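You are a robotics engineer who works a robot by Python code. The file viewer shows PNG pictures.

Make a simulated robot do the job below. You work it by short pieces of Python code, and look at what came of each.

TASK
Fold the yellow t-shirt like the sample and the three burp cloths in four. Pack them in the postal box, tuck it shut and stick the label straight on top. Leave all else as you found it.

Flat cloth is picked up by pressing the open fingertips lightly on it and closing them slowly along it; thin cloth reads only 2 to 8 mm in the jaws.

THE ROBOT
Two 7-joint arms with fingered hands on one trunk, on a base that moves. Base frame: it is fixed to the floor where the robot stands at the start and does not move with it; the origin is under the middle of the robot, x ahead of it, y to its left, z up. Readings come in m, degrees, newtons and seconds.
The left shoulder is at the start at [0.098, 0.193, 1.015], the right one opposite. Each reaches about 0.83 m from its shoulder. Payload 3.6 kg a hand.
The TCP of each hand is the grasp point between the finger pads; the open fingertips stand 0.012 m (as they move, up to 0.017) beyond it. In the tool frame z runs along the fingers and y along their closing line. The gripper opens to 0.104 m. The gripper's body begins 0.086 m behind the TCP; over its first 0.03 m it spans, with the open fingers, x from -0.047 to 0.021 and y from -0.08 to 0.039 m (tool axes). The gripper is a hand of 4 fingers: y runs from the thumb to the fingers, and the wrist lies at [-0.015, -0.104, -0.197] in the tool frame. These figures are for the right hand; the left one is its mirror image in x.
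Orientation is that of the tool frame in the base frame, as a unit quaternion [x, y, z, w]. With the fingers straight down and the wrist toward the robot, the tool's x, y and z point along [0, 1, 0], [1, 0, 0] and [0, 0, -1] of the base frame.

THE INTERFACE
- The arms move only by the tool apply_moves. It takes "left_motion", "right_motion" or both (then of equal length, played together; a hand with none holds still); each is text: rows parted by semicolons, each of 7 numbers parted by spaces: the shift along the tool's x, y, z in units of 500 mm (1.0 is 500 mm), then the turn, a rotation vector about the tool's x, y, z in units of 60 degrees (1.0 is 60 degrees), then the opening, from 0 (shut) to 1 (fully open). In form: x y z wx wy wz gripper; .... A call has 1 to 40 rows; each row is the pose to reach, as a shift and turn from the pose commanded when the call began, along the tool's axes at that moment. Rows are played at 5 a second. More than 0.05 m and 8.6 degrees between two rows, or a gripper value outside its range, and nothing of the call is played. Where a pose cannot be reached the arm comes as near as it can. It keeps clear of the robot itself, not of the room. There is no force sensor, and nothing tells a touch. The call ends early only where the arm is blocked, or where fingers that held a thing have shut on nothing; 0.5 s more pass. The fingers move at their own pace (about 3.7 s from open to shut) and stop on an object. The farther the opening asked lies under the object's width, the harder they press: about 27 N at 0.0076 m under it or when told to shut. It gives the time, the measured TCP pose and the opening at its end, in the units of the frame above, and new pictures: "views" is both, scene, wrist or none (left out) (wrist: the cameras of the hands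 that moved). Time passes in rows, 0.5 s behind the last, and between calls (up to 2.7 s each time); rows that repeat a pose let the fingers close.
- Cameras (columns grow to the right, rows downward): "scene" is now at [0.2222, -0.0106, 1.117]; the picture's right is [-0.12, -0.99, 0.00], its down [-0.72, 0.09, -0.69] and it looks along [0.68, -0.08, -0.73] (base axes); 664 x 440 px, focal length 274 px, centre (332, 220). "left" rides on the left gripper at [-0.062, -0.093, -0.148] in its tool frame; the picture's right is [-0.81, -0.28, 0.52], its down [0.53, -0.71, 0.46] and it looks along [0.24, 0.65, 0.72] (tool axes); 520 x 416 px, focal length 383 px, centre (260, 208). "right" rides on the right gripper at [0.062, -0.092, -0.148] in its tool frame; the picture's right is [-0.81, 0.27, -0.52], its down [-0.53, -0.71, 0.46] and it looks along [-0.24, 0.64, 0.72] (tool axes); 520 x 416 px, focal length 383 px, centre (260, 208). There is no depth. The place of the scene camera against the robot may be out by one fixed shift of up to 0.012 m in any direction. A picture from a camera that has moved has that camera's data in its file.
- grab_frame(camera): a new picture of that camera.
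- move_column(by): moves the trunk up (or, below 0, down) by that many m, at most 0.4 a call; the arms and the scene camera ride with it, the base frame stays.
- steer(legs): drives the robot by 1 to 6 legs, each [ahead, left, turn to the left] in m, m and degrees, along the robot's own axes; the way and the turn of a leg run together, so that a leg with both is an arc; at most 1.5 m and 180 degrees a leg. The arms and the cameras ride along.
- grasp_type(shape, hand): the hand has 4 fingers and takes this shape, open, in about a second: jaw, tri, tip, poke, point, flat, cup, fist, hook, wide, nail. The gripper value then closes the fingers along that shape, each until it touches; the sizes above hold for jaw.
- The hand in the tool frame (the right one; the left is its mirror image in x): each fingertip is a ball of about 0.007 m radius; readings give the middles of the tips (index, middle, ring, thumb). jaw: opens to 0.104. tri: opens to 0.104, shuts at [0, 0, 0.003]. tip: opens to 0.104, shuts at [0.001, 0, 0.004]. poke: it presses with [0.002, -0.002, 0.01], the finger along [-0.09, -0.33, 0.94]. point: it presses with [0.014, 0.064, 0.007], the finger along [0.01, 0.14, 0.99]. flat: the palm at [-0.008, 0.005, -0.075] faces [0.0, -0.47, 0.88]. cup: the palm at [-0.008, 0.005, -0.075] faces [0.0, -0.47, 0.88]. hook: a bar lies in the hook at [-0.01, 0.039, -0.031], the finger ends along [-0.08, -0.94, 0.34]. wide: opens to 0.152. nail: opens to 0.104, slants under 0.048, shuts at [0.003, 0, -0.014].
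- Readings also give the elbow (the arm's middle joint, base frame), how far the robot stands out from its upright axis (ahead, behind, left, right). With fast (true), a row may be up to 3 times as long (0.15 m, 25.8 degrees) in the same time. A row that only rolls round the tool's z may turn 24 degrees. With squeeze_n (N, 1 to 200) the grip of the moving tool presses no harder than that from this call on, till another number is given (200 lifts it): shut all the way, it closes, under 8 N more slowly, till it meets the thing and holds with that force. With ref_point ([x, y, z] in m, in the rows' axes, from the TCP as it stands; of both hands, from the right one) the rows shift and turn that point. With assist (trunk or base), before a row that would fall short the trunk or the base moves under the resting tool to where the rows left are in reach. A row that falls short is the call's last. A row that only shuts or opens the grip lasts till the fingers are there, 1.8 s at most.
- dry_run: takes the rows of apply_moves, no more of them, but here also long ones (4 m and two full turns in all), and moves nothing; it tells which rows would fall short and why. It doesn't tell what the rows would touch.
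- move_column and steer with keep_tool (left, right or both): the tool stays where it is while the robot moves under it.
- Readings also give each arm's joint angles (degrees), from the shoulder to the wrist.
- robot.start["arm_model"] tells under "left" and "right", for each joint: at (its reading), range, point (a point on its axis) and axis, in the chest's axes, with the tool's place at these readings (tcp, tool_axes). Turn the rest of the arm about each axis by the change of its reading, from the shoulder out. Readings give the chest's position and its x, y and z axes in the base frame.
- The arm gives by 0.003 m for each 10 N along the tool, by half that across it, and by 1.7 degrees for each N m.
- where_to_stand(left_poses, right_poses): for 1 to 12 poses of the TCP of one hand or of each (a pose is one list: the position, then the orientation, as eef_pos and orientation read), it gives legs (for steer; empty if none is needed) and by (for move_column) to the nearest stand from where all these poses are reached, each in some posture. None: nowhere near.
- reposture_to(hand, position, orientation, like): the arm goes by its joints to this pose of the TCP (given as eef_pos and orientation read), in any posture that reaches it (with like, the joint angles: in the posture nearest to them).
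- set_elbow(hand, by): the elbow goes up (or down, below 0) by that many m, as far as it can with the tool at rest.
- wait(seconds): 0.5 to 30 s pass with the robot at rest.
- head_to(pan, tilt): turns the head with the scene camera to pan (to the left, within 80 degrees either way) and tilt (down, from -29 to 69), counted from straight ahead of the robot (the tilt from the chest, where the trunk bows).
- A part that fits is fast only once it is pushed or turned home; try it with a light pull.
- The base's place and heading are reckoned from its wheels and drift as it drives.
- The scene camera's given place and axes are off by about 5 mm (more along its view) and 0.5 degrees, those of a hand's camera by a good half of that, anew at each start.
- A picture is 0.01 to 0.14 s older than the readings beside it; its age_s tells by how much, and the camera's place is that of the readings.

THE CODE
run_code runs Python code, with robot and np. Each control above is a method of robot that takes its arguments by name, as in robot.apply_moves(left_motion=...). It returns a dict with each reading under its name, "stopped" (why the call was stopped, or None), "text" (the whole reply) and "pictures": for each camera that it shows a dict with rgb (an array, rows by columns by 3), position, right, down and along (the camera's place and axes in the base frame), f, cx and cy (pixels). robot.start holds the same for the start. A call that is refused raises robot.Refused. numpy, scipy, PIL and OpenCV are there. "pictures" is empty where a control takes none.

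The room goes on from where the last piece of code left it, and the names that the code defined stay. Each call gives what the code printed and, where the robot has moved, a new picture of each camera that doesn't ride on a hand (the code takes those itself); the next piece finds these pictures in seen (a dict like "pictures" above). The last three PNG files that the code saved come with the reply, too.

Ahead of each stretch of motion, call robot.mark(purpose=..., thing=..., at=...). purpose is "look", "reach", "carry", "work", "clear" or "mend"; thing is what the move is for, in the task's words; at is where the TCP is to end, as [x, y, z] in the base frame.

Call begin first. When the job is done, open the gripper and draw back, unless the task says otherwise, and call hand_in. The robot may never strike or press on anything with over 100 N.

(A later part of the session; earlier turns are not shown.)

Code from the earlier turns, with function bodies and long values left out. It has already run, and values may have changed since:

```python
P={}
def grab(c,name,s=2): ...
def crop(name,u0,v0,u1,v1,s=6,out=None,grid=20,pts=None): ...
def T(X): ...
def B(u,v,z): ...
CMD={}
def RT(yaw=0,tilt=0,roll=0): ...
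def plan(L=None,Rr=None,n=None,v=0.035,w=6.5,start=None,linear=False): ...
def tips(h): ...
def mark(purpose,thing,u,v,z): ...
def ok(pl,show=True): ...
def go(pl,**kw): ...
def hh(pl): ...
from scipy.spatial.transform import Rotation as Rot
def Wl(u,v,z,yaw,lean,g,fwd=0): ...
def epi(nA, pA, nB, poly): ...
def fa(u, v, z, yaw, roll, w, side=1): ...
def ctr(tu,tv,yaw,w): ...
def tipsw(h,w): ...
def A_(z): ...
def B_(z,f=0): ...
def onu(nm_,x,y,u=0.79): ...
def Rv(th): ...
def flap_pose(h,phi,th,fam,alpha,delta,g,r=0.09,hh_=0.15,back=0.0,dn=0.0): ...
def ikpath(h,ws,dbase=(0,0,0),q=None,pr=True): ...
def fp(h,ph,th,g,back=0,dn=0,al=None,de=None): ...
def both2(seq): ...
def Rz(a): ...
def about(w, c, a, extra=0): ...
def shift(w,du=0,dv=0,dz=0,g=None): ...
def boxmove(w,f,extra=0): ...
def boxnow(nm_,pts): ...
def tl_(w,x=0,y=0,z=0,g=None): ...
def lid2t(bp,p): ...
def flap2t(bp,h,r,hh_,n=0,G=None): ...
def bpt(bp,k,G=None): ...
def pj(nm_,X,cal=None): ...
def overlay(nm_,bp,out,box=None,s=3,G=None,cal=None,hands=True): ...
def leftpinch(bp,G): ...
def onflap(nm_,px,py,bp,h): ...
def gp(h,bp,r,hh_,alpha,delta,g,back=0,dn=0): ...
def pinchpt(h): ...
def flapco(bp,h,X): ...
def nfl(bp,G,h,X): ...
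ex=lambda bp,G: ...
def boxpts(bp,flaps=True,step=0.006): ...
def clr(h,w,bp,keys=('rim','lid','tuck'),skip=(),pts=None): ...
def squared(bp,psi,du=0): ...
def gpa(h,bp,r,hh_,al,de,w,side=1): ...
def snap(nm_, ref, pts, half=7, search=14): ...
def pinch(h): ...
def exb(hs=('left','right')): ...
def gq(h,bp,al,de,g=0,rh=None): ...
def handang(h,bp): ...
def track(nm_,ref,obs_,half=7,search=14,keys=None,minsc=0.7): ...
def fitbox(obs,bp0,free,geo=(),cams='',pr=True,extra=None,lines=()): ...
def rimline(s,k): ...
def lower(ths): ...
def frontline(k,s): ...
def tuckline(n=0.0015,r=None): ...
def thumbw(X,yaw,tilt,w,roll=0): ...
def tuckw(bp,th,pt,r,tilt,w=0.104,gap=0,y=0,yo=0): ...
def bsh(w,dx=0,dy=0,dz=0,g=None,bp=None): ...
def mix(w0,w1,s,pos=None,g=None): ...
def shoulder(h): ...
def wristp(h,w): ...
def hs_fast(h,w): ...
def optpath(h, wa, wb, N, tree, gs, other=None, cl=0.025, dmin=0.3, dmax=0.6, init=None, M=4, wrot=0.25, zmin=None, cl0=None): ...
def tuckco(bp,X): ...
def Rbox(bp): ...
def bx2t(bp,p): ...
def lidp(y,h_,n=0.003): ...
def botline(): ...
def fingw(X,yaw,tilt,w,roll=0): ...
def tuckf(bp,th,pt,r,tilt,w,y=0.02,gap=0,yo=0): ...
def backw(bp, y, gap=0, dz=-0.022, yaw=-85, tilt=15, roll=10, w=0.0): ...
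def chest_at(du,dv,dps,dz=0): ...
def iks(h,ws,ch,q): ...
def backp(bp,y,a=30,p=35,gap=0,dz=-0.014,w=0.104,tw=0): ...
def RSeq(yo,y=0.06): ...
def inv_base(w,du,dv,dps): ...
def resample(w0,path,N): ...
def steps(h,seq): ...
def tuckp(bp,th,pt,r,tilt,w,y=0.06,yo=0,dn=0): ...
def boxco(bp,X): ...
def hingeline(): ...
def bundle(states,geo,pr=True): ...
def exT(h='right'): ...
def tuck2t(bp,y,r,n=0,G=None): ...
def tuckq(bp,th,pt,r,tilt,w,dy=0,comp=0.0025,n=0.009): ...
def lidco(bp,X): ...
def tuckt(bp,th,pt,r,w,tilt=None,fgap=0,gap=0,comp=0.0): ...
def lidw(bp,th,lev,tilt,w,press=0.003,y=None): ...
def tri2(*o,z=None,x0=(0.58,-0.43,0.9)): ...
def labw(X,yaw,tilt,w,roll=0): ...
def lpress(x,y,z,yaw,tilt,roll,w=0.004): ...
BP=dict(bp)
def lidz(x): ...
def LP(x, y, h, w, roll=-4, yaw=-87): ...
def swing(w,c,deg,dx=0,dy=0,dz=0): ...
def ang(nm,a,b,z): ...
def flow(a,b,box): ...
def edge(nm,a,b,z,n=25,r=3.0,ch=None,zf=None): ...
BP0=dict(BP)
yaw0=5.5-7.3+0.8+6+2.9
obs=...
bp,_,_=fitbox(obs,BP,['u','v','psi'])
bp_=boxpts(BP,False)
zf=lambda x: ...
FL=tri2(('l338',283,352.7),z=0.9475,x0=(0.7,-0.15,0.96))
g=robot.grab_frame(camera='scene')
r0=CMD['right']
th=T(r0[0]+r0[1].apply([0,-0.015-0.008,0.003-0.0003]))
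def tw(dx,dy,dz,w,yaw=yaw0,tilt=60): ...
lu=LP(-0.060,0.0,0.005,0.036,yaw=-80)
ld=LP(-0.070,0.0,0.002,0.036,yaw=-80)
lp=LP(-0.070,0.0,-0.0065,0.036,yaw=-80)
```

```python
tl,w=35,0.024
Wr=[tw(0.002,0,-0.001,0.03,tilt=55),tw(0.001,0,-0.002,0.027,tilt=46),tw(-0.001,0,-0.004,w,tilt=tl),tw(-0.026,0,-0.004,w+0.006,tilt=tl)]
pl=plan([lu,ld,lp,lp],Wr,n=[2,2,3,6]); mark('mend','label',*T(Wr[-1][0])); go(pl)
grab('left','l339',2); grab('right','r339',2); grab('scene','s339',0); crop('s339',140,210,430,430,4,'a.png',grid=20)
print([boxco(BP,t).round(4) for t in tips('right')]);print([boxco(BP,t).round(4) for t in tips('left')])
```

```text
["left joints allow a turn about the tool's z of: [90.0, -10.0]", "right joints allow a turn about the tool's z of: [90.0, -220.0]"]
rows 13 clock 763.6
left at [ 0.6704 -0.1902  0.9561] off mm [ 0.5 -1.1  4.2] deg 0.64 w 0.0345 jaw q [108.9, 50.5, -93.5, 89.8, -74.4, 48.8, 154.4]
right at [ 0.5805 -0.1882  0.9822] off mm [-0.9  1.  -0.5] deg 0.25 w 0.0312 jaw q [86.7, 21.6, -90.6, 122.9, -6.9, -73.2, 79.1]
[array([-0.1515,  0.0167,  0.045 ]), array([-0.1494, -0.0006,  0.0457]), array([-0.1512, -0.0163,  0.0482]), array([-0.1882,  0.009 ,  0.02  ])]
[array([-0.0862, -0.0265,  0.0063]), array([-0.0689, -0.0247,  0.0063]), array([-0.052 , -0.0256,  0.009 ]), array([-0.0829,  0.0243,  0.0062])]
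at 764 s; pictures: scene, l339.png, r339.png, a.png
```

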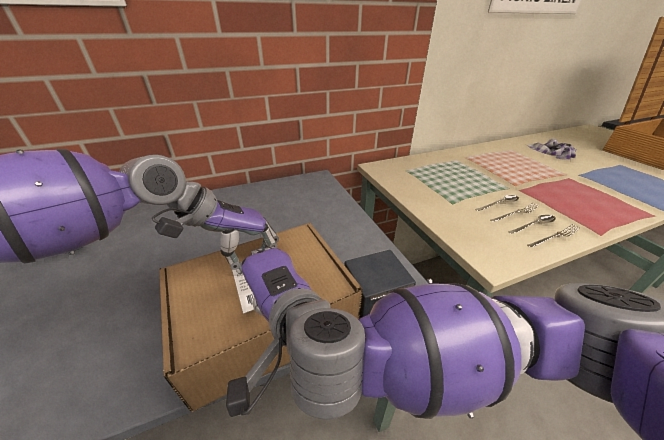

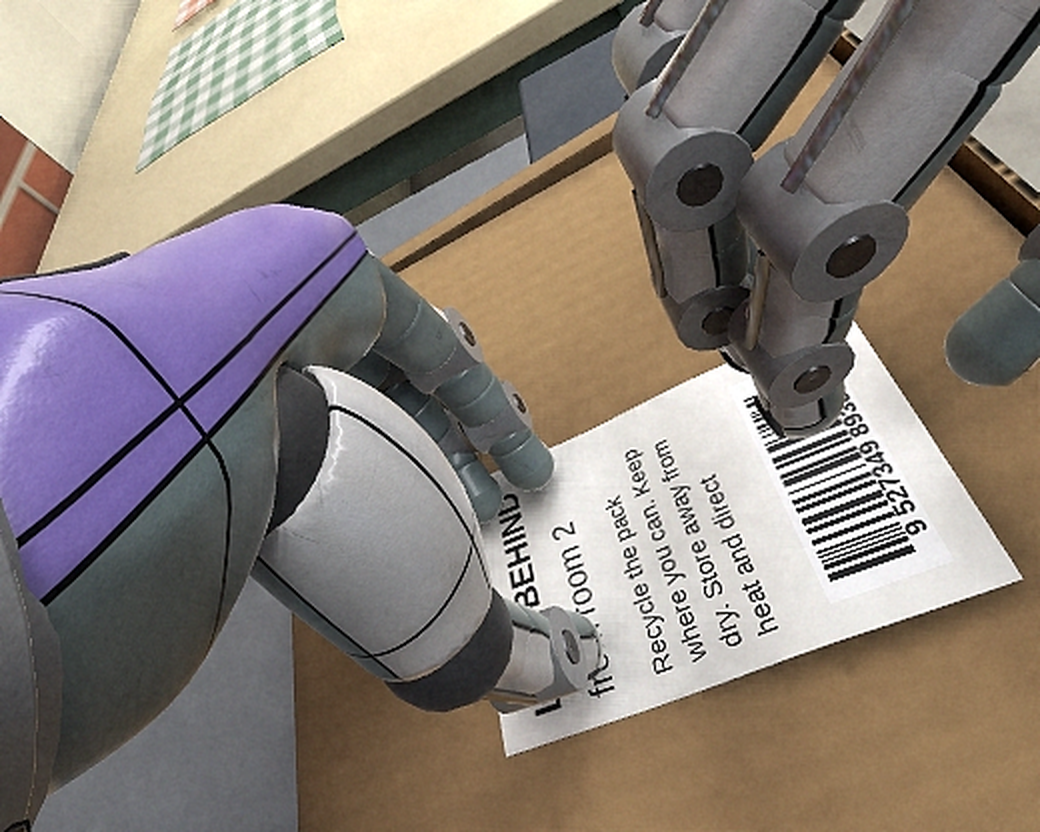

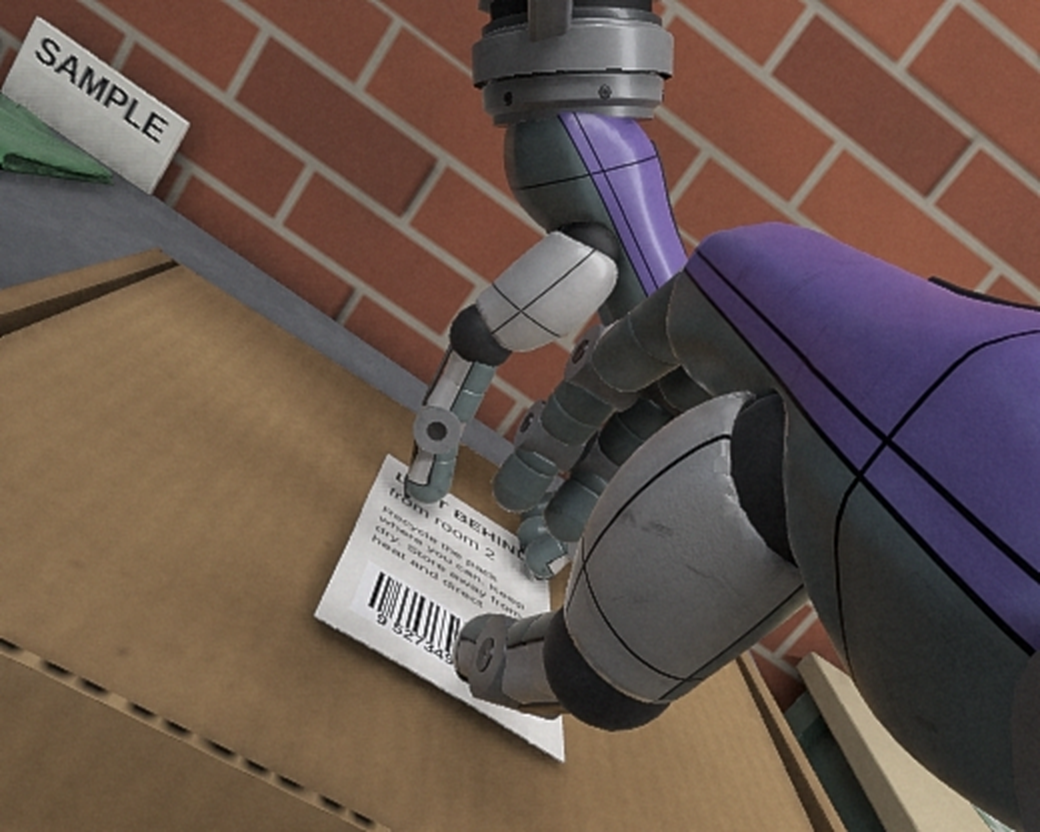

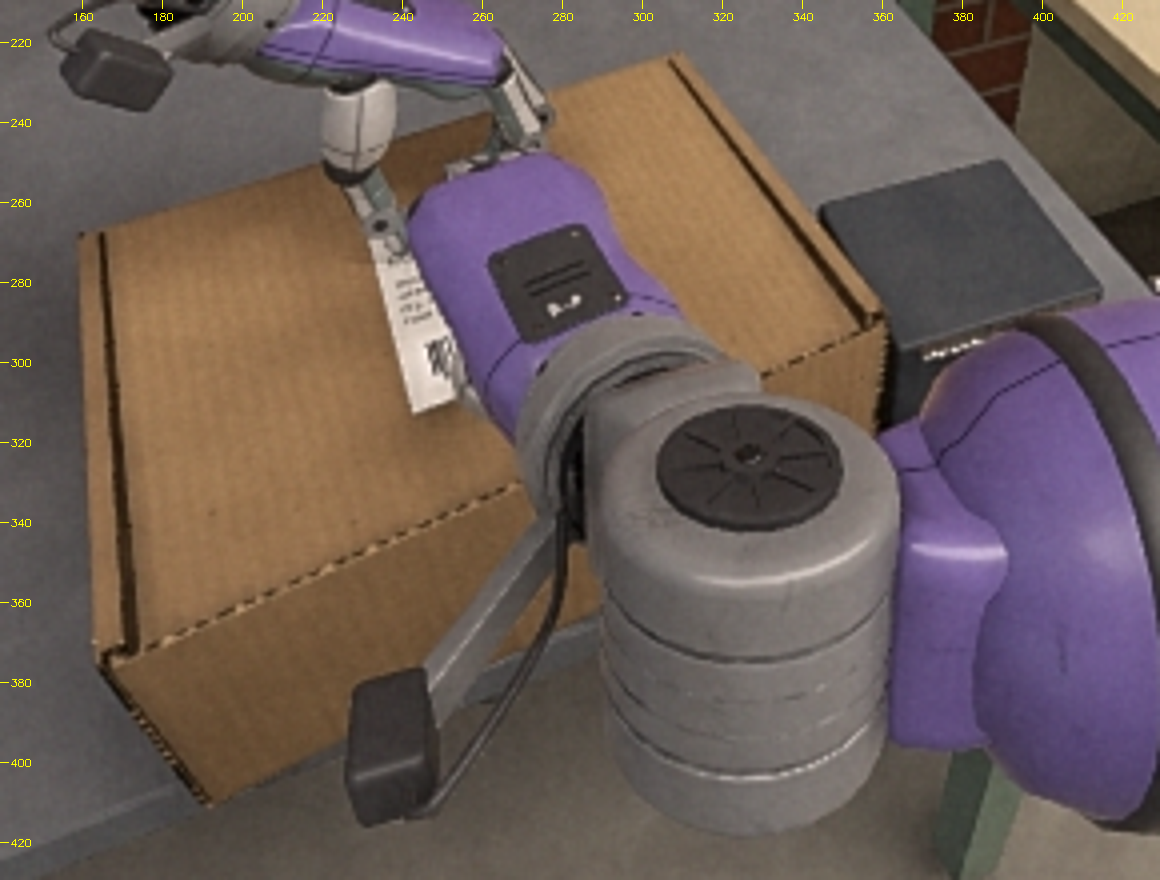

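```python
print([ (j['range']) for j in robot.start['arm_model']['left']['joints']] if 'joints' in robot.start['arm_model']['left'] else robot.start['arm_model']['left'].keys())
NL=tri2(('l339',511.5,289.3),('r339',157,307.7),x0=(0.58,-0.15,0.95)); FL=tri2(('l339',253,378),('r339',194,227),x0=(0.68,-0.15,0.95)); print(NL,boxco(BP,NL[0]),FL,boxco(BP,FL[0]),lidz(-0.175))
print([flow('s338','s339',bx).tolist() for bx in[(150,258,174,280),(152,362,176,386),(298,214,322,236),(180,398,200,418)]])
YW=-85
a1=LP(-0.078,0.001,0.008,0.036,yaw=YW); a2=LP(-0.106,0.002,0.007,0.036,yaw=YW); a3=LP(-0.111,0.002,-0.006,0.036,yaw=YW)
b1=LP(-0.117,0.002,0.008,0.036,yaw=YW); b2=LP(-0.143,0.004,0.008,0.036,yaw=YW); b3=LP(-0.148,0.004,-0.006,0.036,yaw=YW)
ikpath('left',[a1,a3,b3,bsh(b3,0.03)])
R1=tw(-0.06,-0.01,0.012,0.045,tilt=42); R2=tw(-0.10,-0.04,0.025,0.065,yaw0,50); R3=tw(-0.115,-0.06,0.03,0.08,yaw0,54)
ikpath('right',[R1,R2,R3])
pl=plan([a1,a2,a3,a3],[mix(CMD['right'],R1,0.6),R1,R2,R3],n=[2,2,3,2]); print(hh(pl).round(3),min(clr('right',w_,BP,('rim','lid'),pts=bp_)['rim'] for w_ in pl['right']),ok(pl))
print(hh({'left':[b2,b3],'right':[R3,R3]}), T(R3[0]))
```

```text
dict_keys(['at', 'range', 'point', 'axis', 'slides', 'tcp', 'tool_axes'])
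(array([ 0.5732, -0.1562,  0.9459]), np.float64(1.4)) [-0.1748  0.0426 -0.0001] (array([ 0.6848, -0.1495,  0.9479]), np.float64(1.4)) [-0.0631  0.037   0.0019] -0.002893940538414264
[[0.6399999856948853, 0.9300000071525574], [0.6600000262260437, -0.18000000715255737], [0.09000000357627869, 0.3700000047683716], [0.5600000023841858, -0.3199999928474426]]
[[109  50 -92  89 -71  53 149   0]
 [109  53 -94  98 -76  49 155   0]
 [109  55 -96 107 -82  46 164   0]
 [108  54 -94  99 -77  48 157   0]]
[[ 85  27 -92 131 -17 -75  81   0]
 [ 82  37 -94 140 -30 -73  84   0]
 [ 75  43 -89 142 -36 -67  84   3]]
[0.055 0.058 0.049 0.041 0.047 0.057 0.067 0.075 0.084] (0.025, 31) True
[0.0515 0.0509] [ 0.5085 -0.2573  1.0415]
at 764 s; pictures: scene
```

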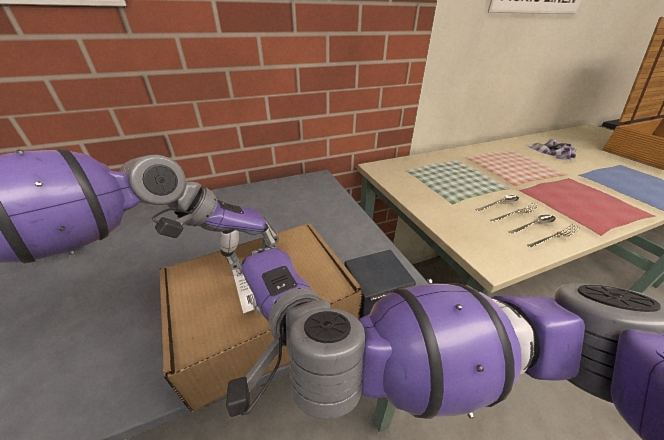

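```python
print(np.round(robot.start['arm_model']['left']['range']),np.round(robot.start['arm_model']['right']['range']))
a1=LP(-0.078,0.001,0.008,0.036,yaw=-83); a2=LP(-0.106,0.002,0.007,0.036,yaw=-88); a3=LP(-0.111,0.002,-0.006,0.036,yaw=-88)
b1=LP(-0.117,0.002,0.008,0.036,yaw=-89); b2=LP(-0.143,0.004,0.008,0.036,yaw=-92); b3=LP(-0.148,0.004,-0.006,0.036,yaw=-92)
ikpath('left',[a1,a3,b3,bsh(b3,0.03)])
print([boxco(BP,t).round(4) for t in tipsw('left',a3)],[boxco(BP,t).round(4) for t in tipsw('left',b3)])
R1=tw(-0.055,-0.015,0.012,0.042,tilt=41); R2=tw(-0.085,-0.07,0.03,0.07,yaw0+3,48)
ikpath('right',[R1,R2]); print(T(R2[0]))
pl=plan([a1,a2,a3,a3],[mix(CMD['right'],R1,0.55),R1,mix(R1,R2,0.75),R2],n=[2,2,3,2]); print(hh(pl).round(3),min(clr('right',w_,BP,('rim','lid'),pts=bp_)['rim'] for w_ in pl['right']),ok(pl))
print(hh({'left':[b2,b3],'right':[R2,R2]}))
```

```text
[[ -66.  170.]
 [ -23.  147.]
 [-147.  147.]
 [   2.  144.]
 [-164.  164.]
 [-115.  115.]
 [-172.  172.]] [[ -66.  170.]
 [ -23.  147.]
 [-147.  147.]
 [   2.  144.]
 [-164.  164.]
 [-115.  115.]
 [-172.  172.]]
[[110  51 -93  90 -73  51 152   0]
 [108  52 -93  96 -73  50 150   0]
 [108  54 -94 103 -75  50 152   0]
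 [107  52 -93  95 -71  52 145   0]]
[array([-0.1279, -0.0217,  0.0018]), array([-0.111 , -0.023 ,  0.0003]), array([-0.0944, -0.0252,  0.0031]), array([-0.118 ,  0.0287,  0.0024])] [array([-0.1648, -0.0186,  0.0005]), array([-0.1481, -0.021 , -0.001 ]), array([-0.1316, -0.0244,  0.0019]), array([-0.1514,  0.031 ,  0.0011])]
[[ 85  27 -91 131 -15 -74  81   0]
 [ 85  43 -90 138 -22 -61  85   0]]
[ 0.5398 -0.2624  1.0348]
[0.052 0.055 0.046 0.036 0.036 0.04  0.045 0.051 0.055] (0.025, 32) True
[0.0259 0.0271]
at 764 s; pictures: scene
```

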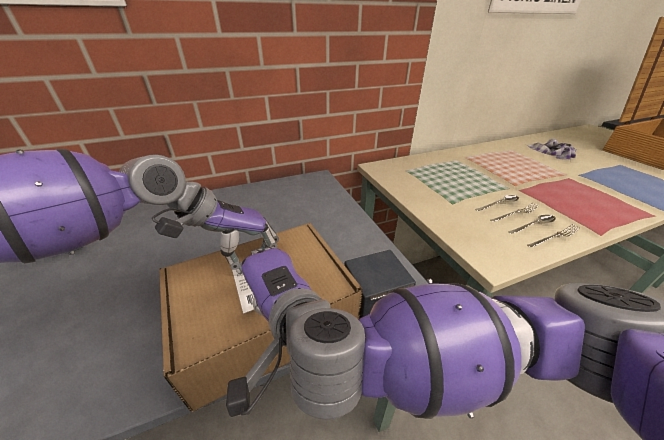

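```python
a2=LP(-0.106,0.002,0.007,0.036,yaw=-85); a3=LP(-0.110,0.002,-0.006,0.036,yaw=-85)
b1=LP(-0.116,0.002,0.008,0.036,yaw=-85); b2=LP(-0.144,0.004,0.008,0.036,yaw=-86); b3=LP(-0.149,0.004,-0.006,0.036,yaw=-86)
R1=tw(-0.055,-0.02,0.012,0.042,tilt=42); R2=tw(-0.09,-0.10,0.03,0.07,yaw0+6,58)
ikpath('right',[R1,mix(R1,R2,0.5),R2]); ikpath('left',[a3,b3]); print(T(R2[0]))
pl=plan([a1,a2,a3,a3,b1,b2,b3,b3],[mix(CMD['right'],R1,0.55),R1,mix(R1,R2,0.6),mix(R1,R2,0.85),R2,R2,R2,R2],n=[2,2,3,2,2,2,3,2]); d=hh(pl); print(d.round(3),min(clr('right',w_,BP,('rim','lid'),pts=bp_)['rim'] for w_ in pl['right']))
if d.min()>0.03 and ok(pl):
    mark('work','label',*T(b3[0])); go(pl)
    grab('left','l340',2); grab('right','r340',2); grab('scene','s340',0); crop('s340',140,210,430,430,4,'a.png',grid=20)
    print([boxco(BP,t).round(4) for t in tips('left')])
```

```text
[[ 85  29 -91 131 -16 -73  81   0]
 [ 83  41 -92 135 -28 -61  87   0]
 [ 80  52 -90 135 -44 -49  99   0]]
[[109  53 -94  97 -76  49 155   0]
 [109  55 -96 106 -81  46 162   0]]
[ 0.5317 -0.2929  1.039 ]
[0.053 0.055 0.046 0.037 0.039 0.046 0.056 0.066 0.074 0.078 0.077 0.067
 0.058 0.058 0.059 0.06  0.06  0.06 ] (0.025, 32)
["left joints allow a turn about the tool's z of: [190.0, 0.0]", "right joints allow a turn about the tool's z of: [120.0, -300.0]"]
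rows 18 clock 768.3
left at [ 0.5941 -0.1932  0.9534] off mm [ 0.7 -0.8  3.7] deg 0.42 w 0.0349 jaw q [110.3, 55.3, -96.5, 106.5, -80.2, 46.0, 162.2]
right at [ 0.5314 -0.2927  1.039 ] off mm [-0.3  0.2 -0. ] deg 0.14 w 0.0694 jaw q [79.2, 52.2, -89.4, 135.6, -44.1, -49.2, 98.9]
[array([-0.1648, -0.0205,  0.0036]), array([-0.1474, -0.0204,  0.0035]), array([-0.1307, -0.023 ,  0.0061]), array([-0.1565,  0.0297,  0.0036])]
at 768 s; pictures: scene, l340.png, r340.png, a.png
```

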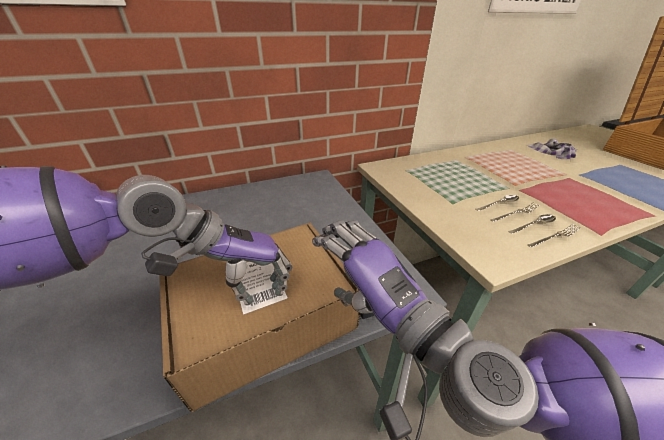

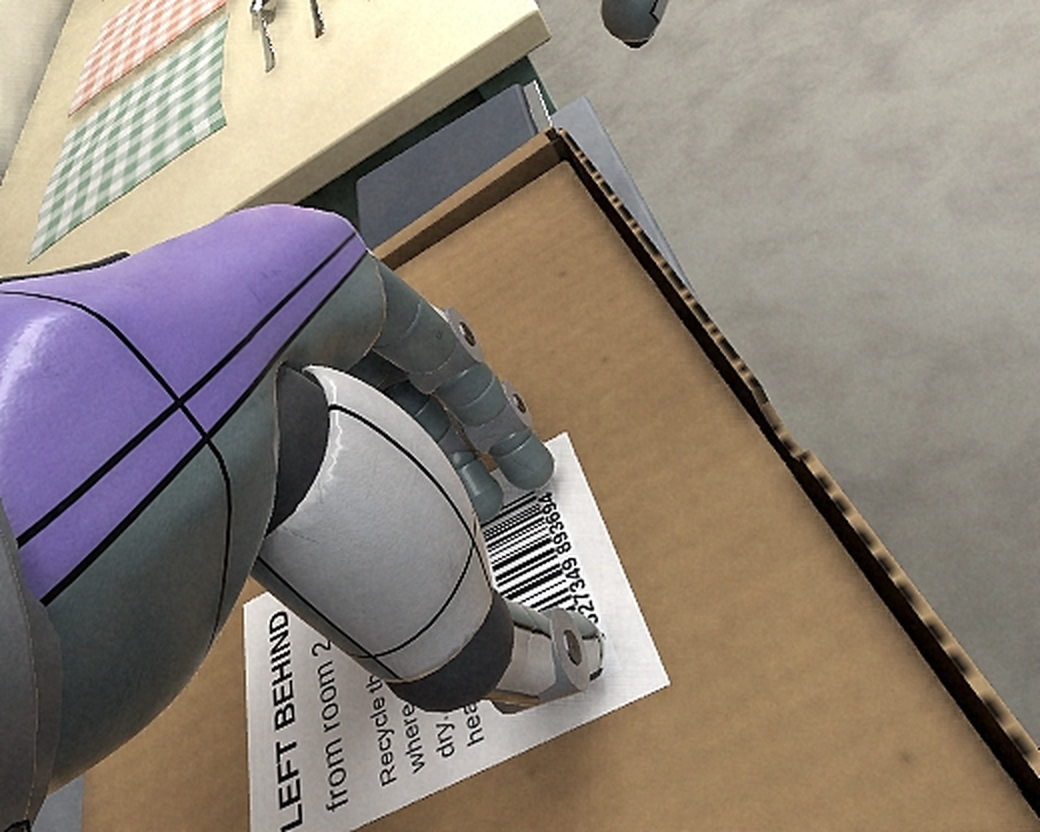

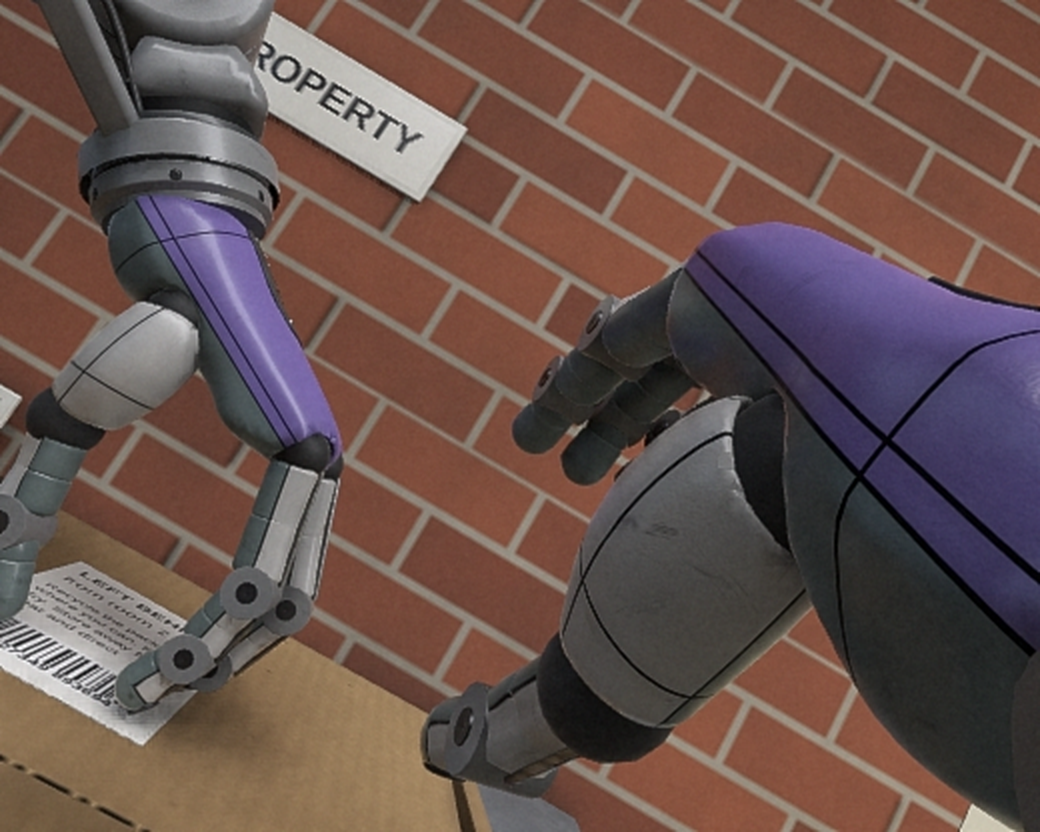

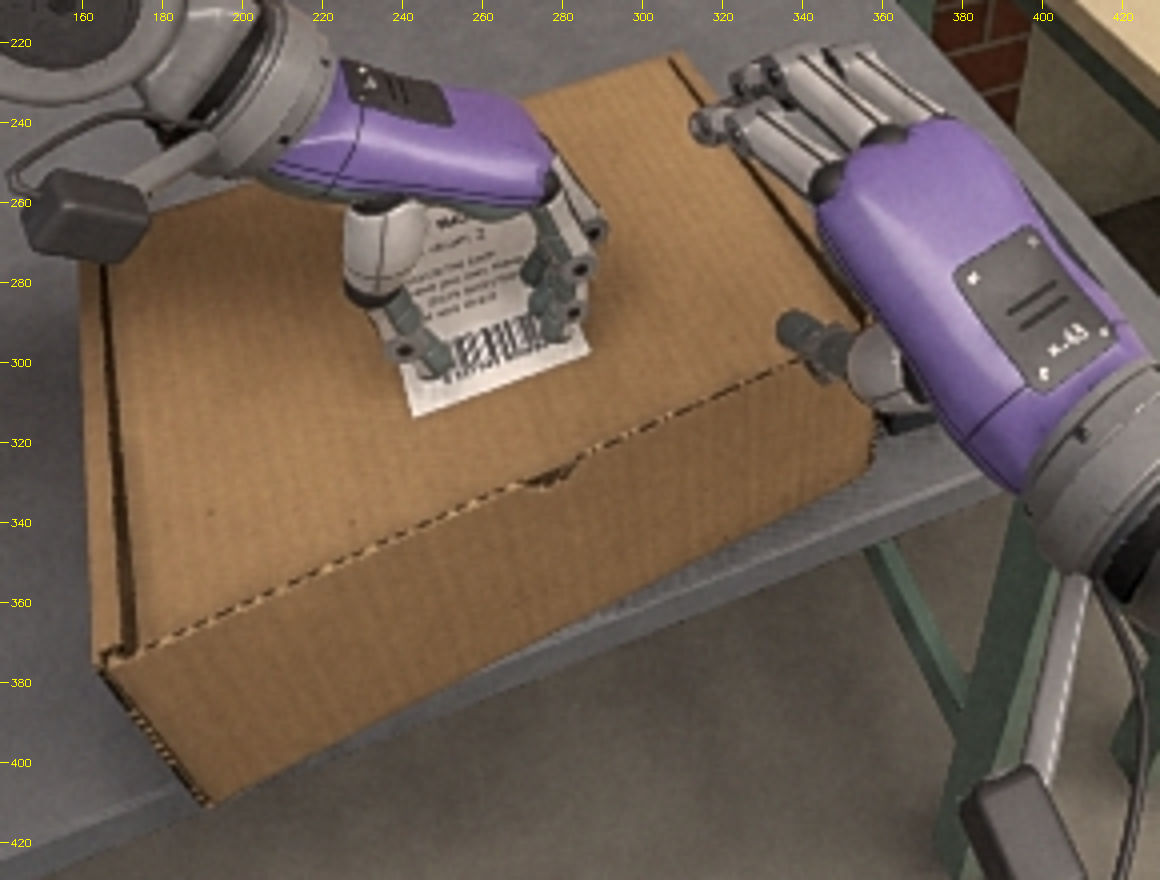

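```python
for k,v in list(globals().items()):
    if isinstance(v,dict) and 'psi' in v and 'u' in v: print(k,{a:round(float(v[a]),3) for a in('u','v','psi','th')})
print(list(P.keys())[:10])
```

```text
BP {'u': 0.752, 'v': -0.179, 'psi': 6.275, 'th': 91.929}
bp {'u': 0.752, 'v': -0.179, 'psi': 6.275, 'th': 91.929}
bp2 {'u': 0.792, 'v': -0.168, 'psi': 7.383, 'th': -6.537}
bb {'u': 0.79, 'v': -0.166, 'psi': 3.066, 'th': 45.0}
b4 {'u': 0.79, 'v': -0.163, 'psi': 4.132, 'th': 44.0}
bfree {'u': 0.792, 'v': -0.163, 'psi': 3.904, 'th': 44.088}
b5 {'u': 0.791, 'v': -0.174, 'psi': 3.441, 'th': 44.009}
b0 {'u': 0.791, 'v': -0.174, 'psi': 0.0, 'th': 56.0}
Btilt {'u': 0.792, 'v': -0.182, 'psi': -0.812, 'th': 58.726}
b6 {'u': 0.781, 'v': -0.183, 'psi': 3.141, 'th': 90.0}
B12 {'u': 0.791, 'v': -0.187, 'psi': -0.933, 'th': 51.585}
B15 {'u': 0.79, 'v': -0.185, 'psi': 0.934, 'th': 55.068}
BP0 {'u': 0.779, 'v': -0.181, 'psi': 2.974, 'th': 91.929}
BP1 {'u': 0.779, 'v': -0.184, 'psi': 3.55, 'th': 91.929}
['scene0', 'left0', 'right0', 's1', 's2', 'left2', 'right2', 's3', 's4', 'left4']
at 768 s; pictures: none, as the robot has not moved
```

```python
BT=dict(BP); BT.update(u=0.786,v=-0.178,psi=2.0)
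def carry(w,b0,b1): return (B(*bx2t(b1,boxco(b0,T(w[0])))),Rot.from_euler('z',b1['psi']-b0['psi'],degrees=True)*w[1],w[2])
wt=carry(CMD['left'],BP,BT); print(T(wt[0])-T(CMD['left'][0]), bpt(BT,'FbR').round(3),bpt(BT,'FbL').round(3)); ikpath('left',[wt])
pl=plan([wt],None,n=[7]); print(hh(pl).round(3)); mark('mend','postal box',*T(wt[0])); go(pl)
grab('left','l341',2); grab('right','r341',0); grab('scene','s341',0); overlay('s341',BT,'a.png',(140,200,430,420),4)
```

```text
[0.0339 0.0132 0.    ] [ 0.569 -0.347  0.823] [ 0.558 -0.024  0.823]
[[108  54 -93  97 -72  51 147   0]]
[0.064 0.068 0.072 0.076 0.08  0.084 0.088]
["left joints allow a turn about the tool's z of: [330.0, -10.0]"]
rows 7 clock 770.1
left at [ 0.6261 -0.181   0.9544] off mm [-1.2 -1.9  4.7] deg 0.61 w 0.0355 jaw q [108.3, 53.9, -93.1, 96.8, -70.8, 51.2, 146.3]
right at [ 0.5311 -0.293   1.0389] off mm [-0.7 -0.  -0.1] deg 0.04 w 0.0694 jaw q [79.2, 52.2, -89.4, 135.6, -44.1, -49.2, 98.9]
at 770 s; pictures: scene, l341.png, a.png
```

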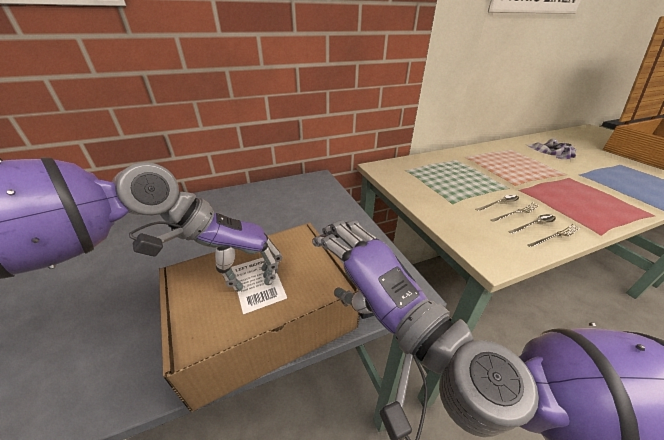

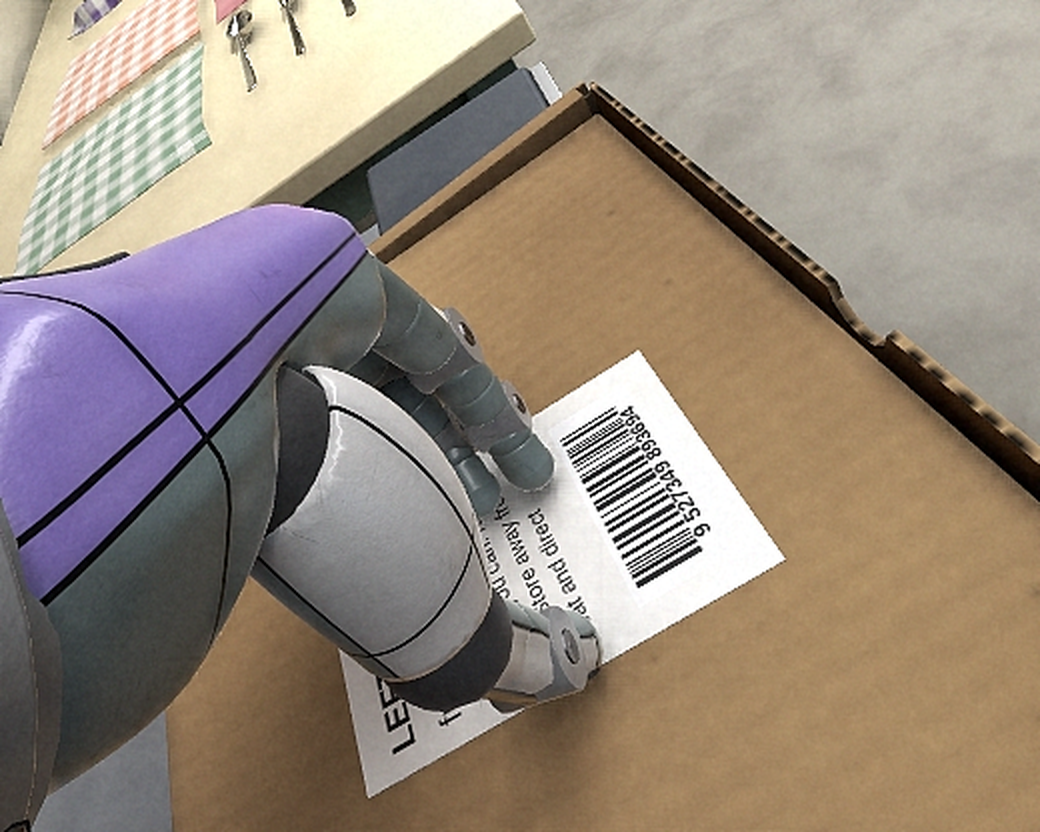

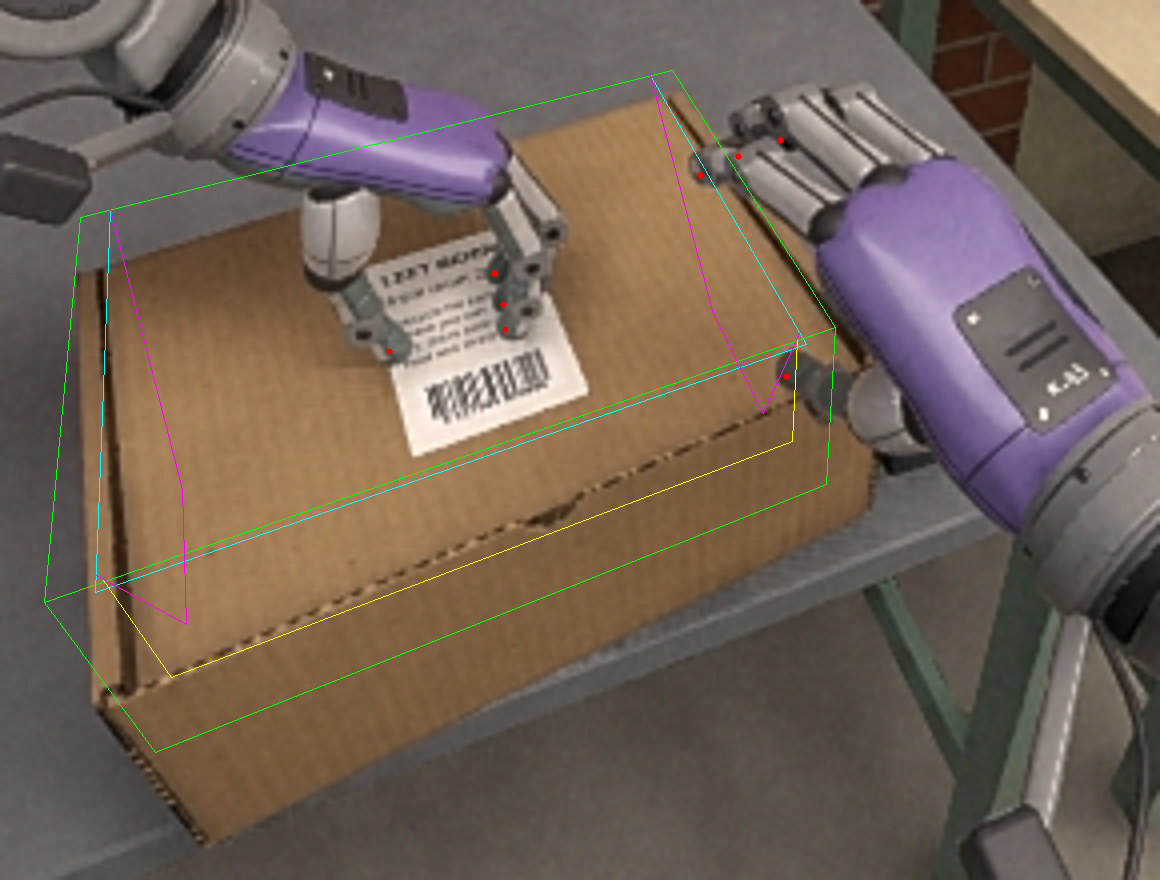

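```python
print([boxco(BP,t).round(4) for t in tips('left')])
print([flow('s339','s341',bx).tolist() for bx in[(150,258,174,280),(152,362,176,386),(298,214,316,232),(180,398,200,418)]])
s1=LP(-0.066,0.0105,-0.005,0.02,yaw=-90); s2=LP(-0.066,-0.011,-0.005,0.02,yaw=-90); s3=LP(-0.155,-0.005,-0.005,0.02,yaw=-90); s4=LP(-0.157,0.0,0.02,0.026,yaw=-91)
for w in(s1,s2,s3): print([boxco(BP,t).round(3).tolist() for t in tipsw('left',w)])
La=(B(0.64,-0.03,1.09),RT(-88,0,0),0.06/0.104)
ikpath('left',[s1,s2,s3,s4,La])
def tp(x,y,z,w=0.07,yaw=10,tilt=58): return thumbw(bx2t(BP,[x,y,z]),yaw,tilt,w)
for yaw,tilt in((10,58),(20,58),(25,50),(20,70)):
    p0=tp(-0.247,0.02,-0.022,yaw=yaw,tilt=tilt); p1=tp(-0.195,0.02,-0.022,yaw=yaw,tilt=tilt); print(yaw,tilt,clr('right',p0,BP,('rim','lid'),pts=bp_)); ikpath('right',[p0,p1])
```

```text
[array([-0.1335, -0.0114,  0.0046]), array([-0.1173, -0.0151,  0.0038]), array([-0.0998, -0.0166,  0.0071]), array([-0.1213,  0.038 ,  0.0045])]
[[0.019999999552965164, 5.369999885559082], [-0.47999998927116394, -0.07000000029802322], [-0.25, -0.23999999463558197], [-0.5699999928474426, 0.18000000715255737]]
[[-0.083, -0.005, 0.004], [-0.066, -0.007, 0.003], [-0.049, -0.009, 0.006], [-0.073, 0.029, 0.005]]
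[[-0.083, -0.026, 0.004], [-0.066, -0.028, 0.003], [-0.049, -0.031, 0.006], [-0.073, 0.008, 0.005]]
[[-0.172, -0.02, 0.001], [-0.155, -0.022, -0.0], [-0.139, -0.025, 0.003], [-0.162, 0.014, 0.002]]
[[107  49 -91  83 -66  56 137   0]
 [108  46 -91  81 -67  56 139   0]
 [109  53 -95 105 -78  48 158   0]
 [111  54 -93 106 -76  51 157   0]
 [121  75 -84 100 -62  73 139   0]]
10 58 {'rim': (0.017, 30), 'lid': (0.027, 30)}
[[ 66  28 -95 124 -56 -65  91   0]
 [ 69  24 -92 115 -52 -61  93   0]]
20 58 {'rim': (0.017, 30), 'lid': (0.027, 30)}
[[ 69  34 -96 124 -57 -52  98   0]
 [ 73  28 -93 115 -53 -48 100   0]]
25 50 {'rim': (0.017, 30), 'lid': (0.027, 30)}
[[ 77  34 -97 126 -41 -48  92   0]
 [ 80  29 -95 116 -37 -43  94   0]]
20 70 {'rim': (0.017, 30), 'lid': (0.027, 30)}
[[  68   33 -100  118  -80  -57  114    0]
 [  71   28  -97  109  -77  -54  118    0]]
at 770 s; pictures: none, as the robot has not moved
```

```python
p0=tp(-0.245,0.02,-0.022,yaw=14); pm=tp(-0.256,-0.045,0.018,yaw=14); R2c=CMD['right']
Lm=mix(s4,La,0.5,pos=(0.615,-0.125,1.04))
pl=plan([s1,s2,s3,s4,Lm,La],[R2c,R2c,R2c,mix(R2c,pm,0.15),pm,p0],n=[5,2,8,2,4,4]); d=hh(pl); print(d.round(3),[clr('right',w_,BP,('rim','lid'),pts=bp_)['rim'][0] for w_ in pl['right'][14:]])
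if d.min()>0.03 and ok(pl):
    mark('work','label',*T(s3[0])); go({h:x[:15] for h,x in pl.items()})
    grab('left','l342',2)
    print([boxco(BP,t).round(4) for t in tips('left')])
```

```text
[0.1   0.11  0.118 0.124 0.127 0.123 0.118 0.115 0.106 0.094 0.081 0.068
 0.058 0.052 0.049 0.045 0.038 0.036 0.041 0.057 0.078 0.095 0.112 0.127
 0.143] [0.055, 0.054, 0.05, 0.046, 0.041, 0.036, 0.03, 0.025, 0.022, 0.019, 0.015]
["left joints allow a turn about the tool's z of: [180.0, 0.0]", "right joints allow a turn about the tool's z of: [120.0, -300.0]"]
rows 15 clock 773.4
left at [ 0.591  -0.202   0.9535] off mm [ 1.8 -0.8  3. ] deg 0.51 w 0.0196 jaw q [110.6, 53.3, -96.7, 105.0, -77.5, 46.8, 157.7]
right at [ 0.5316 -0.2928  1.0389] off mm [-0.1  0.1 -0.1] deg 0.04 w 0.0694 jaw q [79.2, 52.2, -89.4, 135.6, -44.0, -49.2, 98.9]
[array([-0.1697, -0.0206,  0.0037]), array([-0.1534, -0.0237,  0.0032]), array([-0.1372, -0.0259,  0.005 ]), array([-0.1602,  0.0121,  0.0043])]
at 773 s; pictures: scene, l342.png
```

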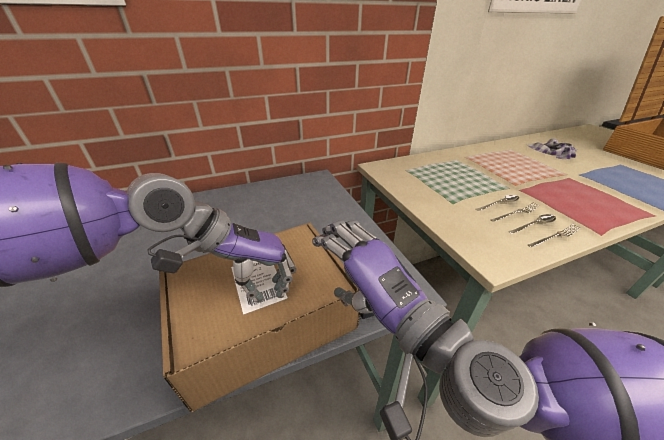

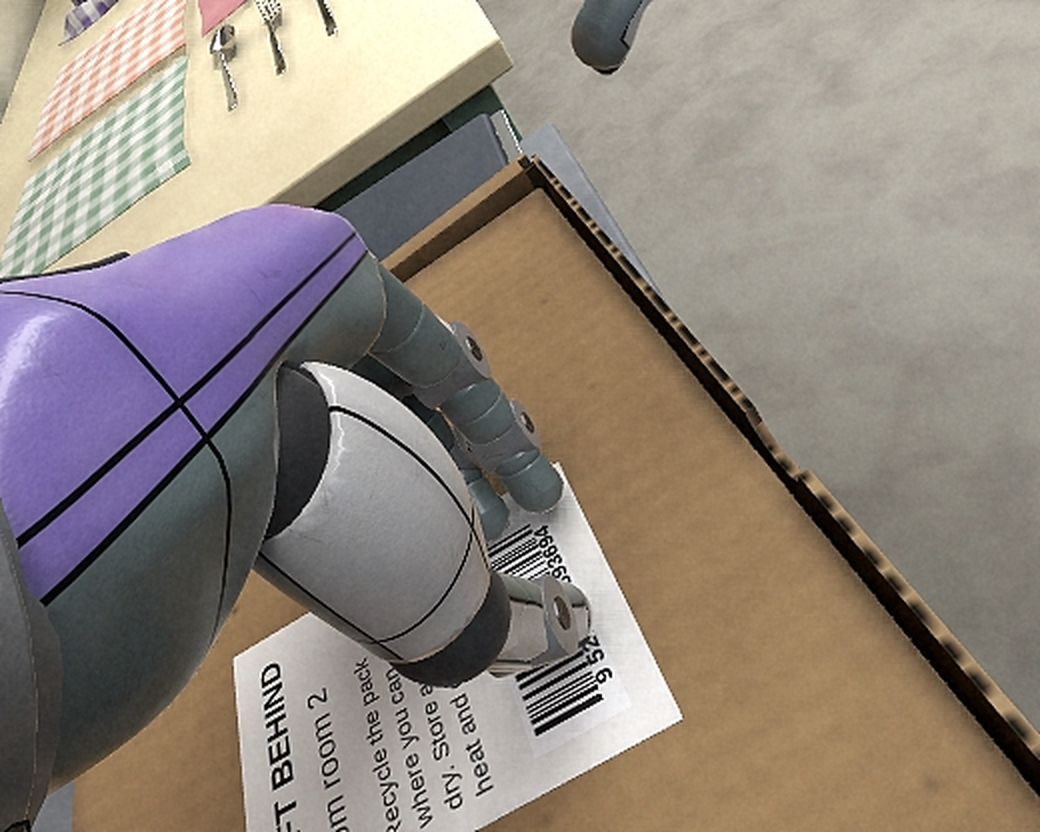

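```python
p1=thumbw(bx2t(BP,[-0.245,0.02,-0.022])+np.array([0.051,0.003,0]),14,58,0.07)
pl=plan([s4,Lm,La,La],[mix(R2c,pm,0.12),pm,p0,p1],n=[2,4,4,8]); d=hh(pl); print(d.round(3))
if d.min()>0.03 and ok(pl):
    mark('mend','postal box',*T(p1[0])); go(pl)
    grab('left','l343',2); grab('right','r343',0); grab('scene','s343',0); overlay('s343',BT,'a.png',(130,190,420,410),4)
```

```text
[0.045 0.04  0.037 0.041 0.058 0.078 0.098 0.12  0.137 0.143 0.141 0.138
 0.135 0.13  0.126 0.121 0.116 0.111]
["left joints allow a turn about the tool's z of: [320.0, -20.0]", "right joints allow a turn about the tool's z of: [130.0, -170.0]"]
rows 18 clock 777.5
left at [ 0.6397 -0.0297  1.0899] off mm [-0.3  0.3 -0.1] deg 0.29 w 0.0597 jaw q [121.6, 75.2, -85.3, 100.5, -61.7, 73.0, 138.4]
right at [ 0.5769 -0.1774  0.9614] off mm [-0.1  0.8 -0.3] deg 0.16 w 0.0694 jaw q [71.2, 25.8, -93.3, 115.2, -52.0, -56.2, 96.4]
at 778 s; pictures: scene, l343.png, a.png
```

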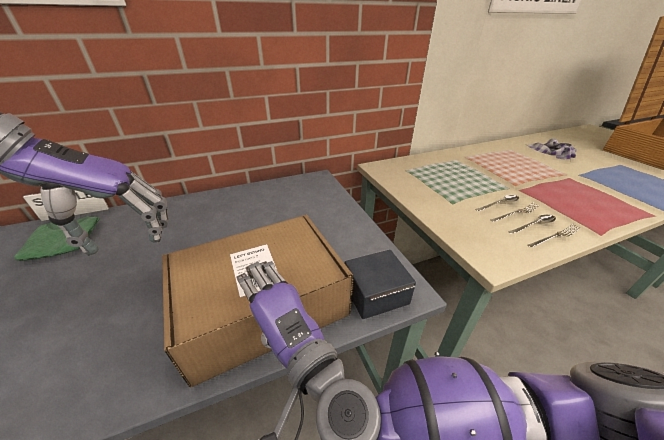

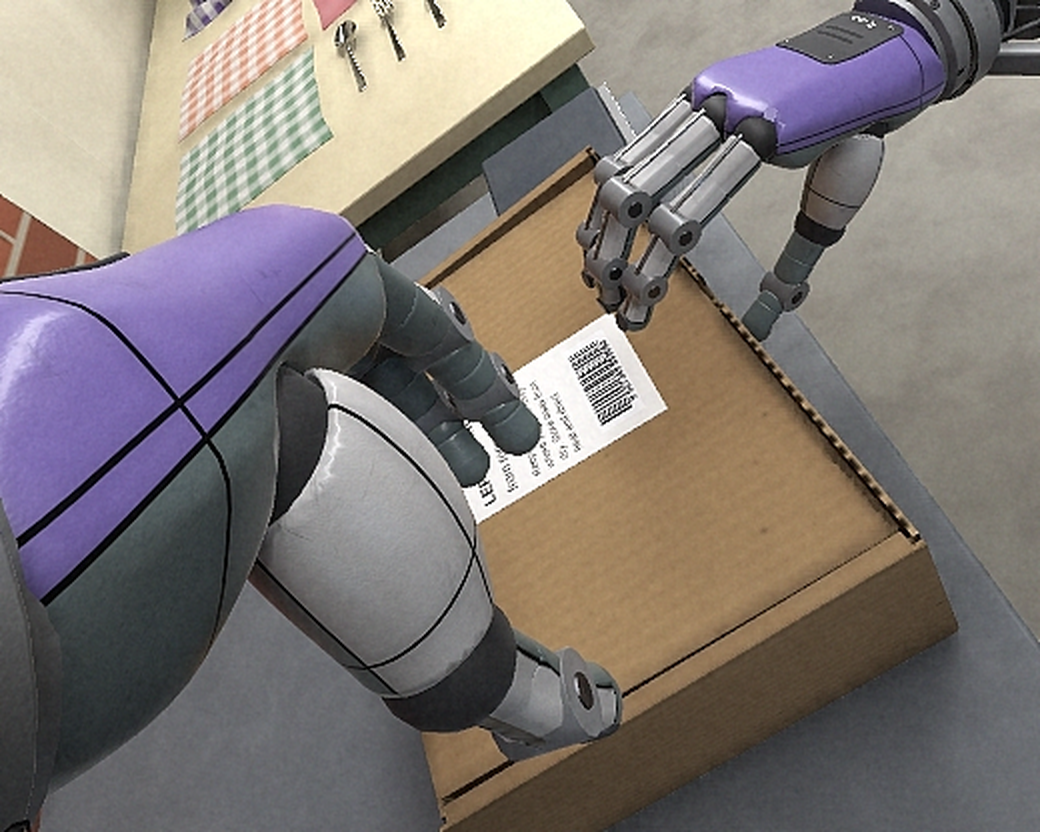

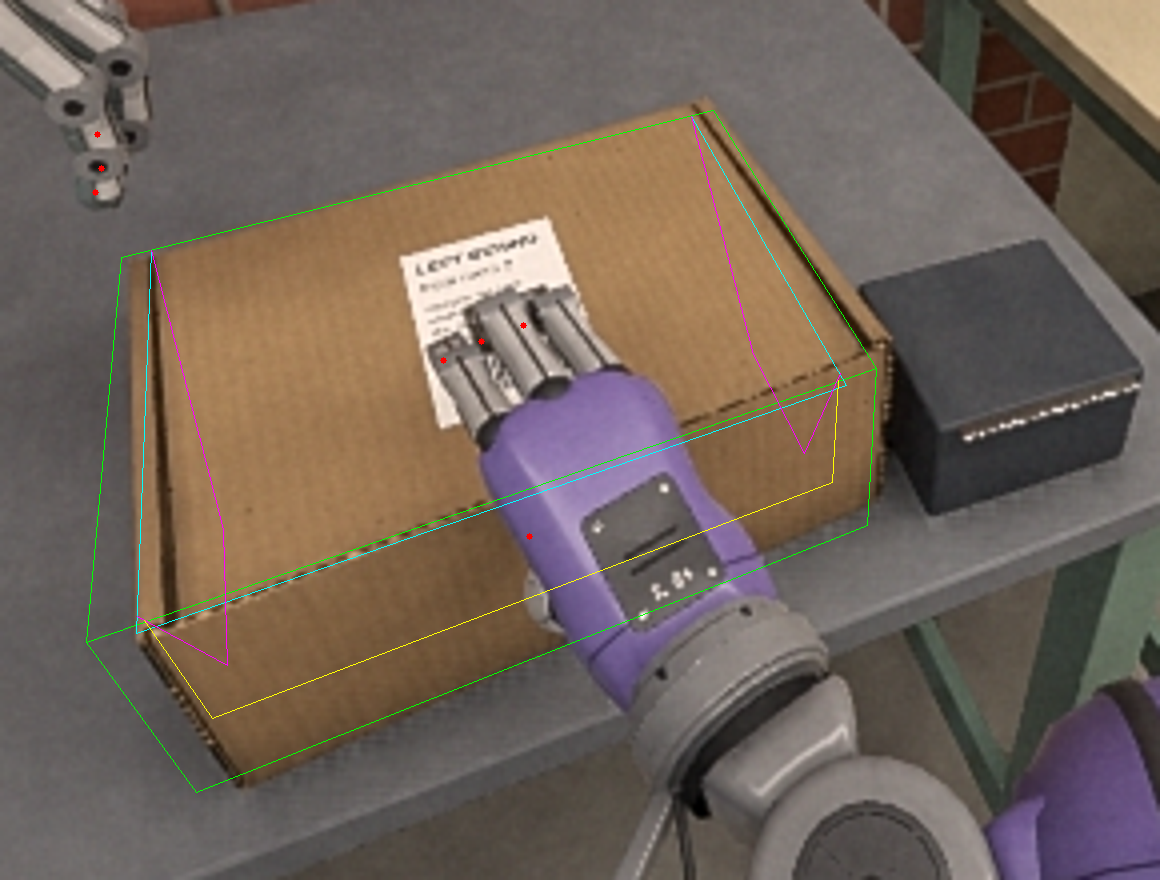

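```python
thn=T(CMD['right'][0]+CMD['right'][1].apply([0,-0.043,0.002]))
q1=thumbw(thn+np.array([-0.035,-0.012,0.012]),14,58,0.078); q2=thumbw(np.array([0.475,-0.30,1.0]),14,58,0.104)
Lb=(B(0.62,0.07,1.11),RT(-88,0,0),1.0)
pl=plan([mix(CMD['left'],Lb,0.3),Lb],[q1,q2],n=[3,6]); ikpath('right',[q1,q2]); ikpath('left',[Lb]); print(hh(pl).round(3))
if ok(pl):
    mark('clear','postal box',*T(q2[0])); go(pl)
    grab('left','l344',2); grab('right','r344',0); grab('scene','s344',2); crop('s344',140,195,430,405,4,'a.png',grid=20)
```

```text
[[ 71  31 -94 124 -52 -59  93   0]
 [ 78  56 -90 142 -44 -51  97   0]]
[[124  87 -83  99 -57  84 129   0]]
[0.123 0.135 0.148 0.163 0.179 0.199 0.223 0.25  0.282]
["left joints allow a turn about the tool's z of: [310.0, -30.0]", "right joints allow a turn about the tool's z of: [20.0, -250.0]"]
rows 9 clock 780.2
left at [0.6207 0.0702 1.1102] off mm [0.7 0.2 0.2] deg 0.33 w 0.099 jaw q [122.8, 87.4, -81.4, 98.6, -57.3, 84.1, 128.4]
right at [ 0.5046 -0.2917  1.0518] off mm [ 0.4  1.  -0.1] deg 0.08 w 0.0978 jaw q [79.3, 55.6, -90.5, 142.0, -43.5, -51.8, 96.9]
at 781 s; pictures: scene, l344.png, s344.png, a.png
```

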